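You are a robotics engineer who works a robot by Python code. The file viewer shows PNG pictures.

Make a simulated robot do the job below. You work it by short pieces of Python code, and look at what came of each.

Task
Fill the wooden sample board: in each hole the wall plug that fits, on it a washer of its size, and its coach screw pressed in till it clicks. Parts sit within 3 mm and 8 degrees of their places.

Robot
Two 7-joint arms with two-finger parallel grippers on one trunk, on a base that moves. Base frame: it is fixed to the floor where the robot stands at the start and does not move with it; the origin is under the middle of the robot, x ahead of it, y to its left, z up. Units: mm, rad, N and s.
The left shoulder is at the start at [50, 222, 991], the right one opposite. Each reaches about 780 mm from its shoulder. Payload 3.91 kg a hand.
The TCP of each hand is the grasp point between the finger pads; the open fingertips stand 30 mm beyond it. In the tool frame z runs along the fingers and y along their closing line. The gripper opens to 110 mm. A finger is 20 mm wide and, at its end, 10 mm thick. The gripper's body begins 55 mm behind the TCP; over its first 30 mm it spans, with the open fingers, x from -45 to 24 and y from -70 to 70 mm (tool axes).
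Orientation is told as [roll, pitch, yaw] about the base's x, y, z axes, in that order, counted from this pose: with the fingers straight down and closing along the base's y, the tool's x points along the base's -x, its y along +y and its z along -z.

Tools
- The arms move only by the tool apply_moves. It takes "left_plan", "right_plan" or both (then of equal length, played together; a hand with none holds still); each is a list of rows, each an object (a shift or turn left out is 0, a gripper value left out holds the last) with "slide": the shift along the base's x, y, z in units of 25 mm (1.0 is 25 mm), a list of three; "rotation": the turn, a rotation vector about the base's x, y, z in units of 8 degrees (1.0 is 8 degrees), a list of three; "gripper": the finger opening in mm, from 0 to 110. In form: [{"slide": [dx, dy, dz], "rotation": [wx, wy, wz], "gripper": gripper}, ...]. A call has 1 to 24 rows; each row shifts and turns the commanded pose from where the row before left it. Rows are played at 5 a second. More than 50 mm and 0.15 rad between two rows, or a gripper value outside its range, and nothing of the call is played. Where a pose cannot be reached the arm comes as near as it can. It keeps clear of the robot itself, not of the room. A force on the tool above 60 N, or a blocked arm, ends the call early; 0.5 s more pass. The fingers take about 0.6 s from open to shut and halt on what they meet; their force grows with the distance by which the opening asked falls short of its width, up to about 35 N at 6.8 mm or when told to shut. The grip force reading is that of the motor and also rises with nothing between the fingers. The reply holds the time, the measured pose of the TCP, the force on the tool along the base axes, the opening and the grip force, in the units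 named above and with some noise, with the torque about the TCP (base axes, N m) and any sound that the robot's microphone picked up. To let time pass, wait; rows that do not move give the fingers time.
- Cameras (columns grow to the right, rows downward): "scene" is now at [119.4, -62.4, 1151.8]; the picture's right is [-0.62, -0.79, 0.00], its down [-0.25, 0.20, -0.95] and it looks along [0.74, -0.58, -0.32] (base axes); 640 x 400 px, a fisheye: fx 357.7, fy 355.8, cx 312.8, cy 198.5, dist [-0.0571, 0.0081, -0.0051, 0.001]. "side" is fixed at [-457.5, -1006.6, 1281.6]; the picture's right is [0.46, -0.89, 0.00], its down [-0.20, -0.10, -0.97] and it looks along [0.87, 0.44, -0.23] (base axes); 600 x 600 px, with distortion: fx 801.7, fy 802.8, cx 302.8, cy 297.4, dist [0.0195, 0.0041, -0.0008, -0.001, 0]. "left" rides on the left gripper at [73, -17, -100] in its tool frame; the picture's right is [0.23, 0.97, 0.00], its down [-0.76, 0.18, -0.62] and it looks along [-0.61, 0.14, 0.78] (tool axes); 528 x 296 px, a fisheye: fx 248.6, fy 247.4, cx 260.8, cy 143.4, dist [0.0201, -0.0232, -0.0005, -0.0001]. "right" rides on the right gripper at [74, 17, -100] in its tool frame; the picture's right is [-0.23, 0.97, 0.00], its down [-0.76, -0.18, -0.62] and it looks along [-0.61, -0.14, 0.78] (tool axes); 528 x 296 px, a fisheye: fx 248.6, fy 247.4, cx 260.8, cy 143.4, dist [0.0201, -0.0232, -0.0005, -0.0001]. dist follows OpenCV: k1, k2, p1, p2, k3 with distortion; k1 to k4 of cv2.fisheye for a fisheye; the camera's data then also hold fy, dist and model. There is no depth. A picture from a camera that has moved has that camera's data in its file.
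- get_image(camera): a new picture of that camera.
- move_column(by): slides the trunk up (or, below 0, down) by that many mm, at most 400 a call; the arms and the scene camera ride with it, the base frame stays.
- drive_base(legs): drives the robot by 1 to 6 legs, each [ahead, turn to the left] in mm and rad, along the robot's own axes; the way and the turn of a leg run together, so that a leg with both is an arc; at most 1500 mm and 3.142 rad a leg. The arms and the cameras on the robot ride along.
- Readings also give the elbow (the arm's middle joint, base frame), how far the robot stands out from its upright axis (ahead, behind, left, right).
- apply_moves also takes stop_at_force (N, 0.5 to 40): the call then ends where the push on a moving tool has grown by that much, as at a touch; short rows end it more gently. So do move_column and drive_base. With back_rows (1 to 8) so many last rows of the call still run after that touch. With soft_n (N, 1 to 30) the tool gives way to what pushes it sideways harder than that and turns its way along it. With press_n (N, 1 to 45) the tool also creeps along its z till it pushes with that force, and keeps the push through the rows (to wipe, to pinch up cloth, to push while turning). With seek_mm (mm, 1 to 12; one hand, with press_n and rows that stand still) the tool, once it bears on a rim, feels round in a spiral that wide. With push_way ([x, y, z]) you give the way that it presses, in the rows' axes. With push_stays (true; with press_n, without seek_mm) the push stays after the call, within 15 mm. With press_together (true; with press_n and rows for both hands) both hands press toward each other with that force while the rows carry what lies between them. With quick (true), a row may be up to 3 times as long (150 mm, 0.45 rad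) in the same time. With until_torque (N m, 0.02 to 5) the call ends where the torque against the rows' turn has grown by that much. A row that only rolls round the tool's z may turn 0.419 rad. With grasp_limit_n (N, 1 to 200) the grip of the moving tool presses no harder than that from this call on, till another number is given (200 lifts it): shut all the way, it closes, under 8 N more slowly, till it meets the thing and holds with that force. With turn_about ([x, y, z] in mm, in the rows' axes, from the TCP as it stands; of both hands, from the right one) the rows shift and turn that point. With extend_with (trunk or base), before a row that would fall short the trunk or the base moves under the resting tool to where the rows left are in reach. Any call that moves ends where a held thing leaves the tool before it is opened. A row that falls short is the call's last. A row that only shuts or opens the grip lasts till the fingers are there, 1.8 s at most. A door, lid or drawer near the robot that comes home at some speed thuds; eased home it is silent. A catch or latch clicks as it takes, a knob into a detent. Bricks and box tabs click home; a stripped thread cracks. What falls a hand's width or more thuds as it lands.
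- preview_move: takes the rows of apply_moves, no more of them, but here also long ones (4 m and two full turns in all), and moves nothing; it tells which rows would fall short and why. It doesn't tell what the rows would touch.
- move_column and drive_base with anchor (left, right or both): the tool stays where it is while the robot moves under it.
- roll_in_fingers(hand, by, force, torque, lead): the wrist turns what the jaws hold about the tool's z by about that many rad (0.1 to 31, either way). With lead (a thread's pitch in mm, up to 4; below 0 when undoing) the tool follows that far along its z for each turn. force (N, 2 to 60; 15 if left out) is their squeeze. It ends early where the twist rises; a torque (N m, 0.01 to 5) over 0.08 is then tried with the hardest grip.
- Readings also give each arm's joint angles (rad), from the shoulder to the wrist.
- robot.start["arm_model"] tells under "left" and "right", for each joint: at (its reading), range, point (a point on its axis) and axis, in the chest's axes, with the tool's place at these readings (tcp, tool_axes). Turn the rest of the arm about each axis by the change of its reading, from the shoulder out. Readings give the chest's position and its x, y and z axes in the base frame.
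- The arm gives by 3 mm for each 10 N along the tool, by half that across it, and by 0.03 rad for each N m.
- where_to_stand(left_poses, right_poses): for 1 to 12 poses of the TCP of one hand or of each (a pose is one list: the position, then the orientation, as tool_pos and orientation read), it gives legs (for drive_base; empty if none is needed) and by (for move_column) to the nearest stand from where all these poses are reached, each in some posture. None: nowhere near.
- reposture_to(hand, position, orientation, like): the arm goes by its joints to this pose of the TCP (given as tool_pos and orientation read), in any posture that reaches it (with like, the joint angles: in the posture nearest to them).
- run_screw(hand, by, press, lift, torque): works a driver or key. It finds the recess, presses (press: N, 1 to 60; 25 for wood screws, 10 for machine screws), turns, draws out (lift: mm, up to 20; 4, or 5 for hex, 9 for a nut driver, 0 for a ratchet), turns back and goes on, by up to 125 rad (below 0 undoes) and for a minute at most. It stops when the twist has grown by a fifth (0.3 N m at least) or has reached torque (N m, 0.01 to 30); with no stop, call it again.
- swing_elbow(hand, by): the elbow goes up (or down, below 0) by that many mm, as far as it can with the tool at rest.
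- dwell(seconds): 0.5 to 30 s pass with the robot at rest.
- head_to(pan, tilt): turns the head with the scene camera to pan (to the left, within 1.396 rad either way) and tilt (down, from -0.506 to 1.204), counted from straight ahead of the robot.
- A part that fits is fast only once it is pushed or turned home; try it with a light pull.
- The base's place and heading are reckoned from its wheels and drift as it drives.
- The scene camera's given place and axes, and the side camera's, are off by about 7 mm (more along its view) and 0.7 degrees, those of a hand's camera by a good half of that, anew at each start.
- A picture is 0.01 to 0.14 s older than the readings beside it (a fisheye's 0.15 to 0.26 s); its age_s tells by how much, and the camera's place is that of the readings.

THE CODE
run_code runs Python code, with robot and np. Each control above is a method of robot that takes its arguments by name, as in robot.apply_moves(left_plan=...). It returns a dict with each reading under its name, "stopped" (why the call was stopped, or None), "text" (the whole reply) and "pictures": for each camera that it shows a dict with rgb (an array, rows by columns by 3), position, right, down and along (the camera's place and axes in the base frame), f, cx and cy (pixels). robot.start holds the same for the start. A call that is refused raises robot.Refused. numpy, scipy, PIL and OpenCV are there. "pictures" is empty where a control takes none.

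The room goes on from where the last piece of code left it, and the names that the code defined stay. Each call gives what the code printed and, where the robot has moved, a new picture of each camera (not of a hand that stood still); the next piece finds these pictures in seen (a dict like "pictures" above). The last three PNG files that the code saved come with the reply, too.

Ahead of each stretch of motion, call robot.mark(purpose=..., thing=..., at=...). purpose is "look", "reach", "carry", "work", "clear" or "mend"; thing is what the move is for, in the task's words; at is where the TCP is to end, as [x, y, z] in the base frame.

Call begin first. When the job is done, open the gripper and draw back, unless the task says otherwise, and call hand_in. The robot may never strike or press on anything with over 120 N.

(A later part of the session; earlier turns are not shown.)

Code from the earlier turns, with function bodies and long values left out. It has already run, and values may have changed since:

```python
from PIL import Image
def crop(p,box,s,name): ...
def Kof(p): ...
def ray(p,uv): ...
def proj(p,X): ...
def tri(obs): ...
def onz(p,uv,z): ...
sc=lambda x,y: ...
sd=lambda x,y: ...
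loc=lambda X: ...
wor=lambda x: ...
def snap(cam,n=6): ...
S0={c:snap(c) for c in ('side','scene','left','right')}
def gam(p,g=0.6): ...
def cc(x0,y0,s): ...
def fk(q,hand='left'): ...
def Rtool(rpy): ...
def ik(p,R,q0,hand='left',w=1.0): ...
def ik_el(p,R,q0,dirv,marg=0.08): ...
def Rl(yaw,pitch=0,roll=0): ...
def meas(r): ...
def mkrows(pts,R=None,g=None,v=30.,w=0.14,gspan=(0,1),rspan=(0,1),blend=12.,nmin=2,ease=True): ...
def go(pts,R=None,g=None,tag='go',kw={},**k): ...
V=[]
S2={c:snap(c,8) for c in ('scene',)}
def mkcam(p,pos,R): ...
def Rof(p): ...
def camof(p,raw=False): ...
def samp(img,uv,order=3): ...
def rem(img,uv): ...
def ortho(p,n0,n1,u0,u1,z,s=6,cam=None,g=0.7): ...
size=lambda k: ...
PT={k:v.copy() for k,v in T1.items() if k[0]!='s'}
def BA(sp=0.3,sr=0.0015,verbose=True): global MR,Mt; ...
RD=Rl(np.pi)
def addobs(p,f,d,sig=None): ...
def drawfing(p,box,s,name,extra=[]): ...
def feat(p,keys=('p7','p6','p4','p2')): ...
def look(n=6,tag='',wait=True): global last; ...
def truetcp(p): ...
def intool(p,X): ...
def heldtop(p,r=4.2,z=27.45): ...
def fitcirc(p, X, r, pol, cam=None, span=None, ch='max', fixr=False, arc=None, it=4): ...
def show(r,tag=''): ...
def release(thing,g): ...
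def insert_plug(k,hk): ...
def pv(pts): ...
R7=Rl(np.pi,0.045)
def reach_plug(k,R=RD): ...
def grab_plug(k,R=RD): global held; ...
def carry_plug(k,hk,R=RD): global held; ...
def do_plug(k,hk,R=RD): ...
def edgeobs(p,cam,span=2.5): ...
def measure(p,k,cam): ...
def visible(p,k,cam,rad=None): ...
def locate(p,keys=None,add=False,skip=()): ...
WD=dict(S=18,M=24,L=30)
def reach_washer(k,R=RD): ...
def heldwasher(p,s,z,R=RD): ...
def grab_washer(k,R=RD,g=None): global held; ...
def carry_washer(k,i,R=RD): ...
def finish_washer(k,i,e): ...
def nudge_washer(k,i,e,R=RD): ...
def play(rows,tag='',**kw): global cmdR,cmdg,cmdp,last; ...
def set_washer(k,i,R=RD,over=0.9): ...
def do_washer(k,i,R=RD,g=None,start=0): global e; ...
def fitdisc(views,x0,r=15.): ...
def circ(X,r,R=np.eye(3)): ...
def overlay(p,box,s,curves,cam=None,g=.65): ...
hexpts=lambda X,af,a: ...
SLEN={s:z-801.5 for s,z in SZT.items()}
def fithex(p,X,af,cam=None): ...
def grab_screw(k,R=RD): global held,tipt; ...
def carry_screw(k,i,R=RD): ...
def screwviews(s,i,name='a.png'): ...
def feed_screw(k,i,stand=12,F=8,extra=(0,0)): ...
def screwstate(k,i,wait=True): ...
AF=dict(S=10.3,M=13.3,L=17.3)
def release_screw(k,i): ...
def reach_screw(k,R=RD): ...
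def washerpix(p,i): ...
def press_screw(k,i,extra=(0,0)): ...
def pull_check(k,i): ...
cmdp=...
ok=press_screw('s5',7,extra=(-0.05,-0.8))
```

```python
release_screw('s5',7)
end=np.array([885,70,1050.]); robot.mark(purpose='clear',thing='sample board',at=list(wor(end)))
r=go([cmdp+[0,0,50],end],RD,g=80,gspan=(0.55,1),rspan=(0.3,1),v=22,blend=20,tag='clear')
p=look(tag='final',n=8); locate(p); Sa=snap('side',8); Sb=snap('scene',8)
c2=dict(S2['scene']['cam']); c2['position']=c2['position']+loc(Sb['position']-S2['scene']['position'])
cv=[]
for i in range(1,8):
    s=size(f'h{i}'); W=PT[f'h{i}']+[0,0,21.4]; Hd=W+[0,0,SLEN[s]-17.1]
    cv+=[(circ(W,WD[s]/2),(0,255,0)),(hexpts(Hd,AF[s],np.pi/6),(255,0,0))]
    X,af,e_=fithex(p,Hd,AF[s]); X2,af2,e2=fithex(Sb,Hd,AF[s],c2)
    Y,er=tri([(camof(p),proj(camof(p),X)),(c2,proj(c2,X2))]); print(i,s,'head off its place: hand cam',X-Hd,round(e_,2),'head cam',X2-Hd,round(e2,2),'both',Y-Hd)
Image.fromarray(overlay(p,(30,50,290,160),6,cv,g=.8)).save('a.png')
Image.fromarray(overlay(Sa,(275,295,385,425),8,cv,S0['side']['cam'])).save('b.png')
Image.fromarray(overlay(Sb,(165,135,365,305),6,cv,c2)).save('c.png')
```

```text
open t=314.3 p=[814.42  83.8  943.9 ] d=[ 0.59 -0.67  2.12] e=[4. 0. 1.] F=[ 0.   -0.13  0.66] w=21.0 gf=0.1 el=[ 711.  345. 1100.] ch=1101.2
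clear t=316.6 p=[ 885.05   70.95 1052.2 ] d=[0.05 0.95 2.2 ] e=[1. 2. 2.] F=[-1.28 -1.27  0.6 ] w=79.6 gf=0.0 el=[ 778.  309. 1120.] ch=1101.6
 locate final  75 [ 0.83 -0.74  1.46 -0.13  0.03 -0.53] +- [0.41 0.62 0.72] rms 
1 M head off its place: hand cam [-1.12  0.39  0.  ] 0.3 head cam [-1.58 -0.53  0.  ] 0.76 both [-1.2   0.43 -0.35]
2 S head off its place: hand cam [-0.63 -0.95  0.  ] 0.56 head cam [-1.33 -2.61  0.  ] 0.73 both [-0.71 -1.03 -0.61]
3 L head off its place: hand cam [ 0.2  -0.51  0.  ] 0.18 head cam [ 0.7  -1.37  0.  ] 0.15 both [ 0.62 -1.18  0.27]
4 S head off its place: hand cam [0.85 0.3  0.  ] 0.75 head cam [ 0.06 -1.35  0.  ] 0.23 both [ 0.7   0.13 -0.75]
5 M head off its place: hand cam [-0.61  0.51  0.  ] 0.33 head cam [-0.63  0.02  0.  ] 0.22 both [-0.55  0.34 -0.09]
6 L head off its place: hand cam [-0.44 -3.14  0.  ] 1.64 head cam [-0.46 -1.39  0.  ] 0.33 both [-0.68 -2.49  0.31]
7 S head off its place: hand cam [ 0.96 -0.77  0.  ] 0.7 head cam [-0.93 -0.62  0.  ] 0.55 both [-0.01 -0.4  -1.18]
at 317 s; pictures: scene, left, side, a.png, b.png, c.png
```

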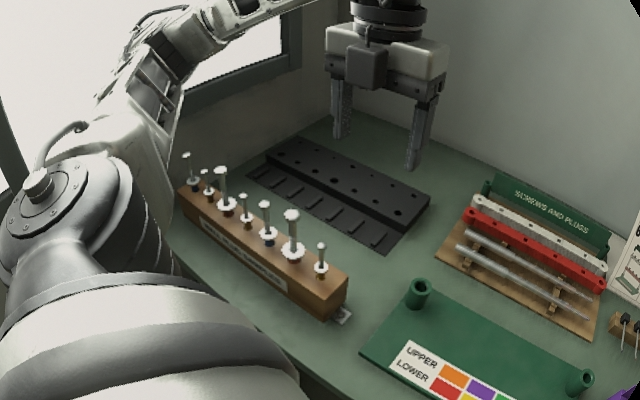

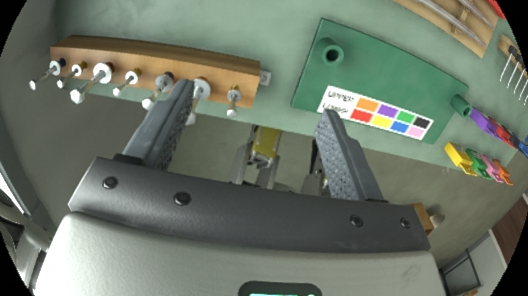

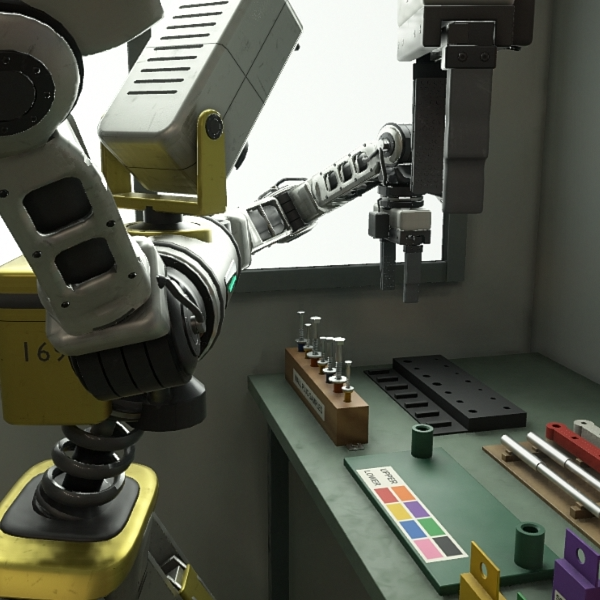

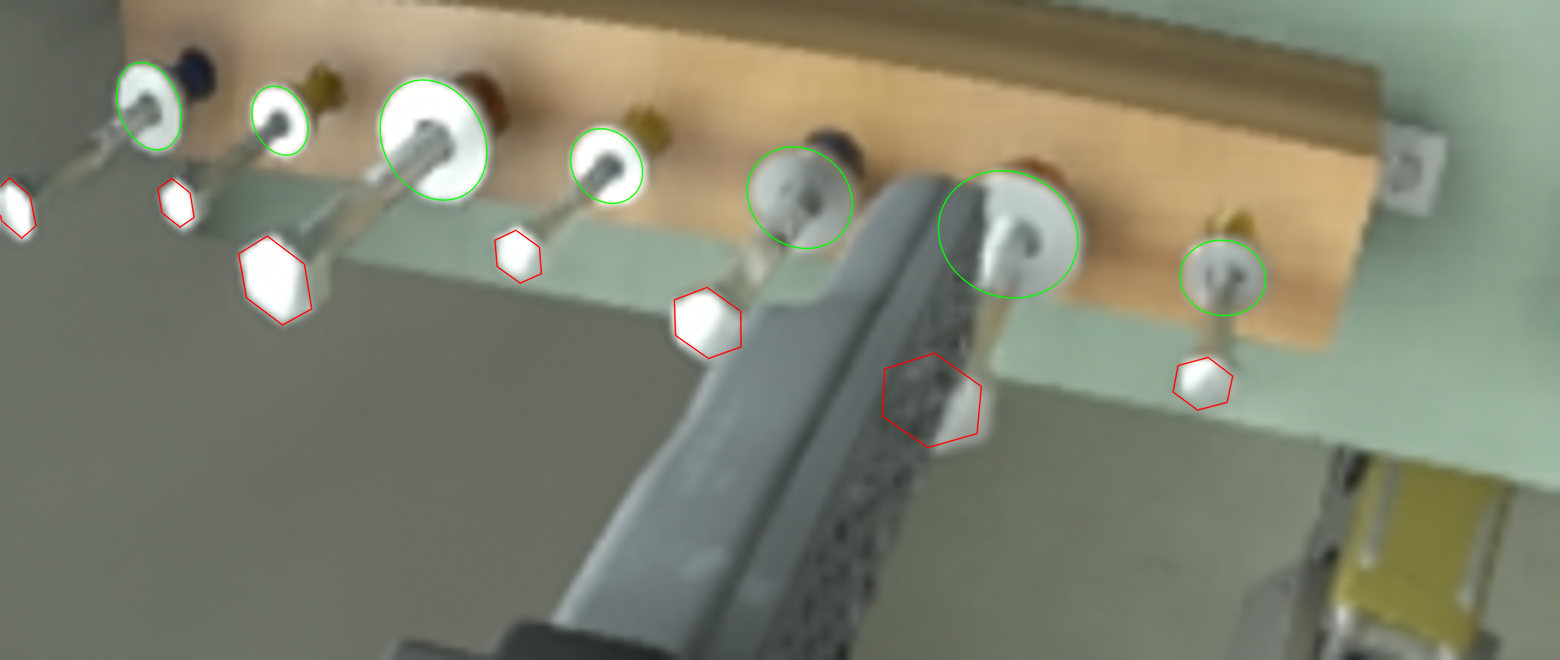

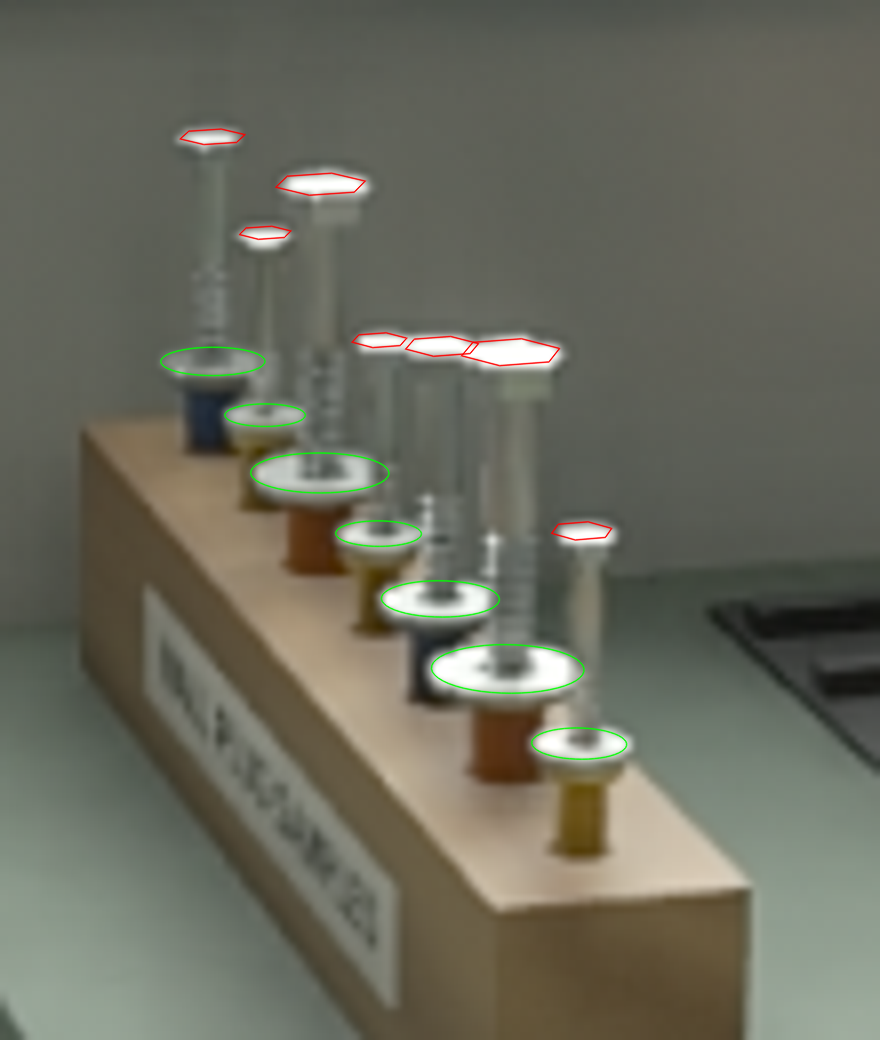

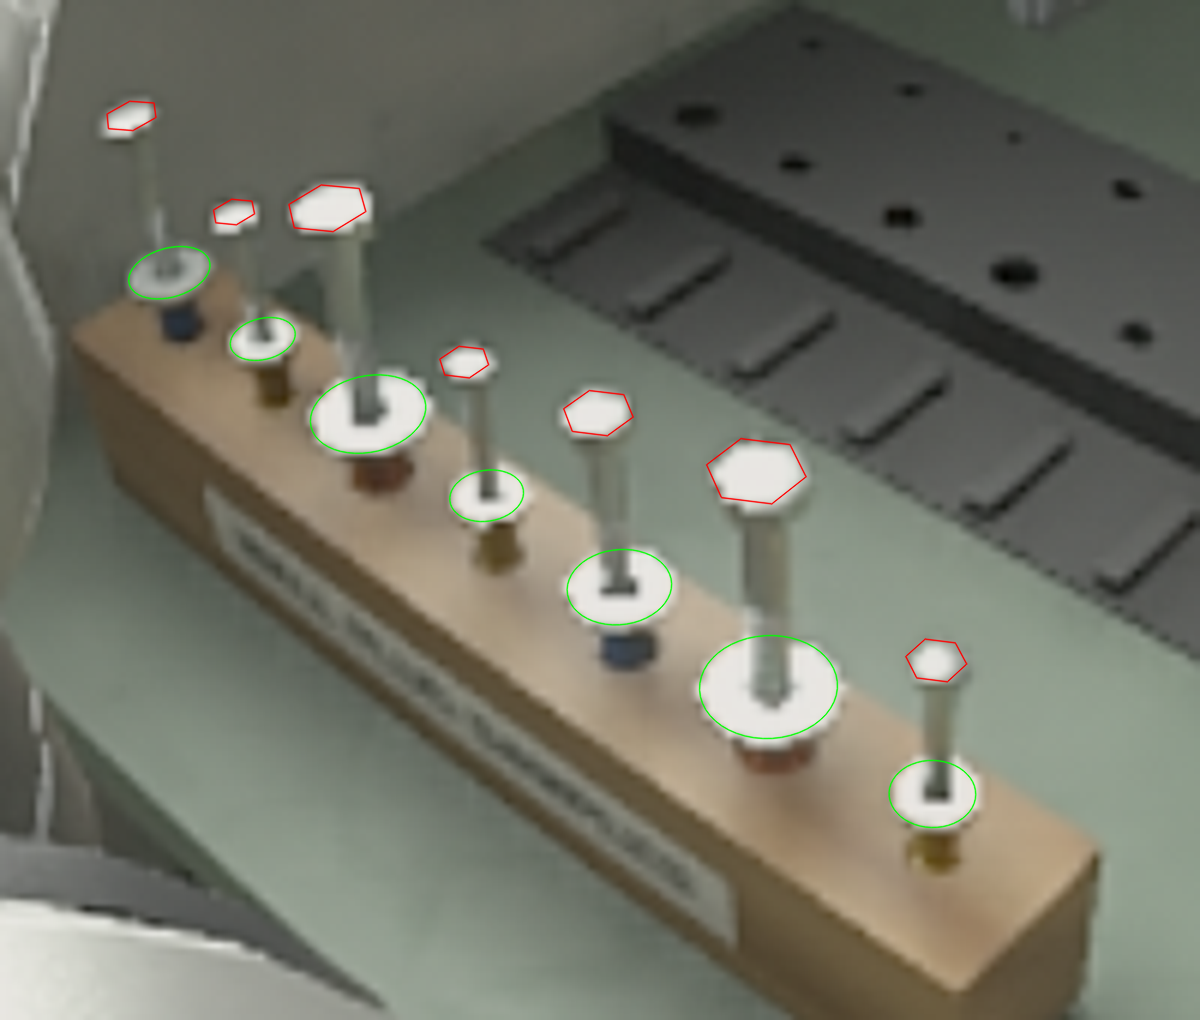

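Request:
hand_in()

```text
Handed in.
```

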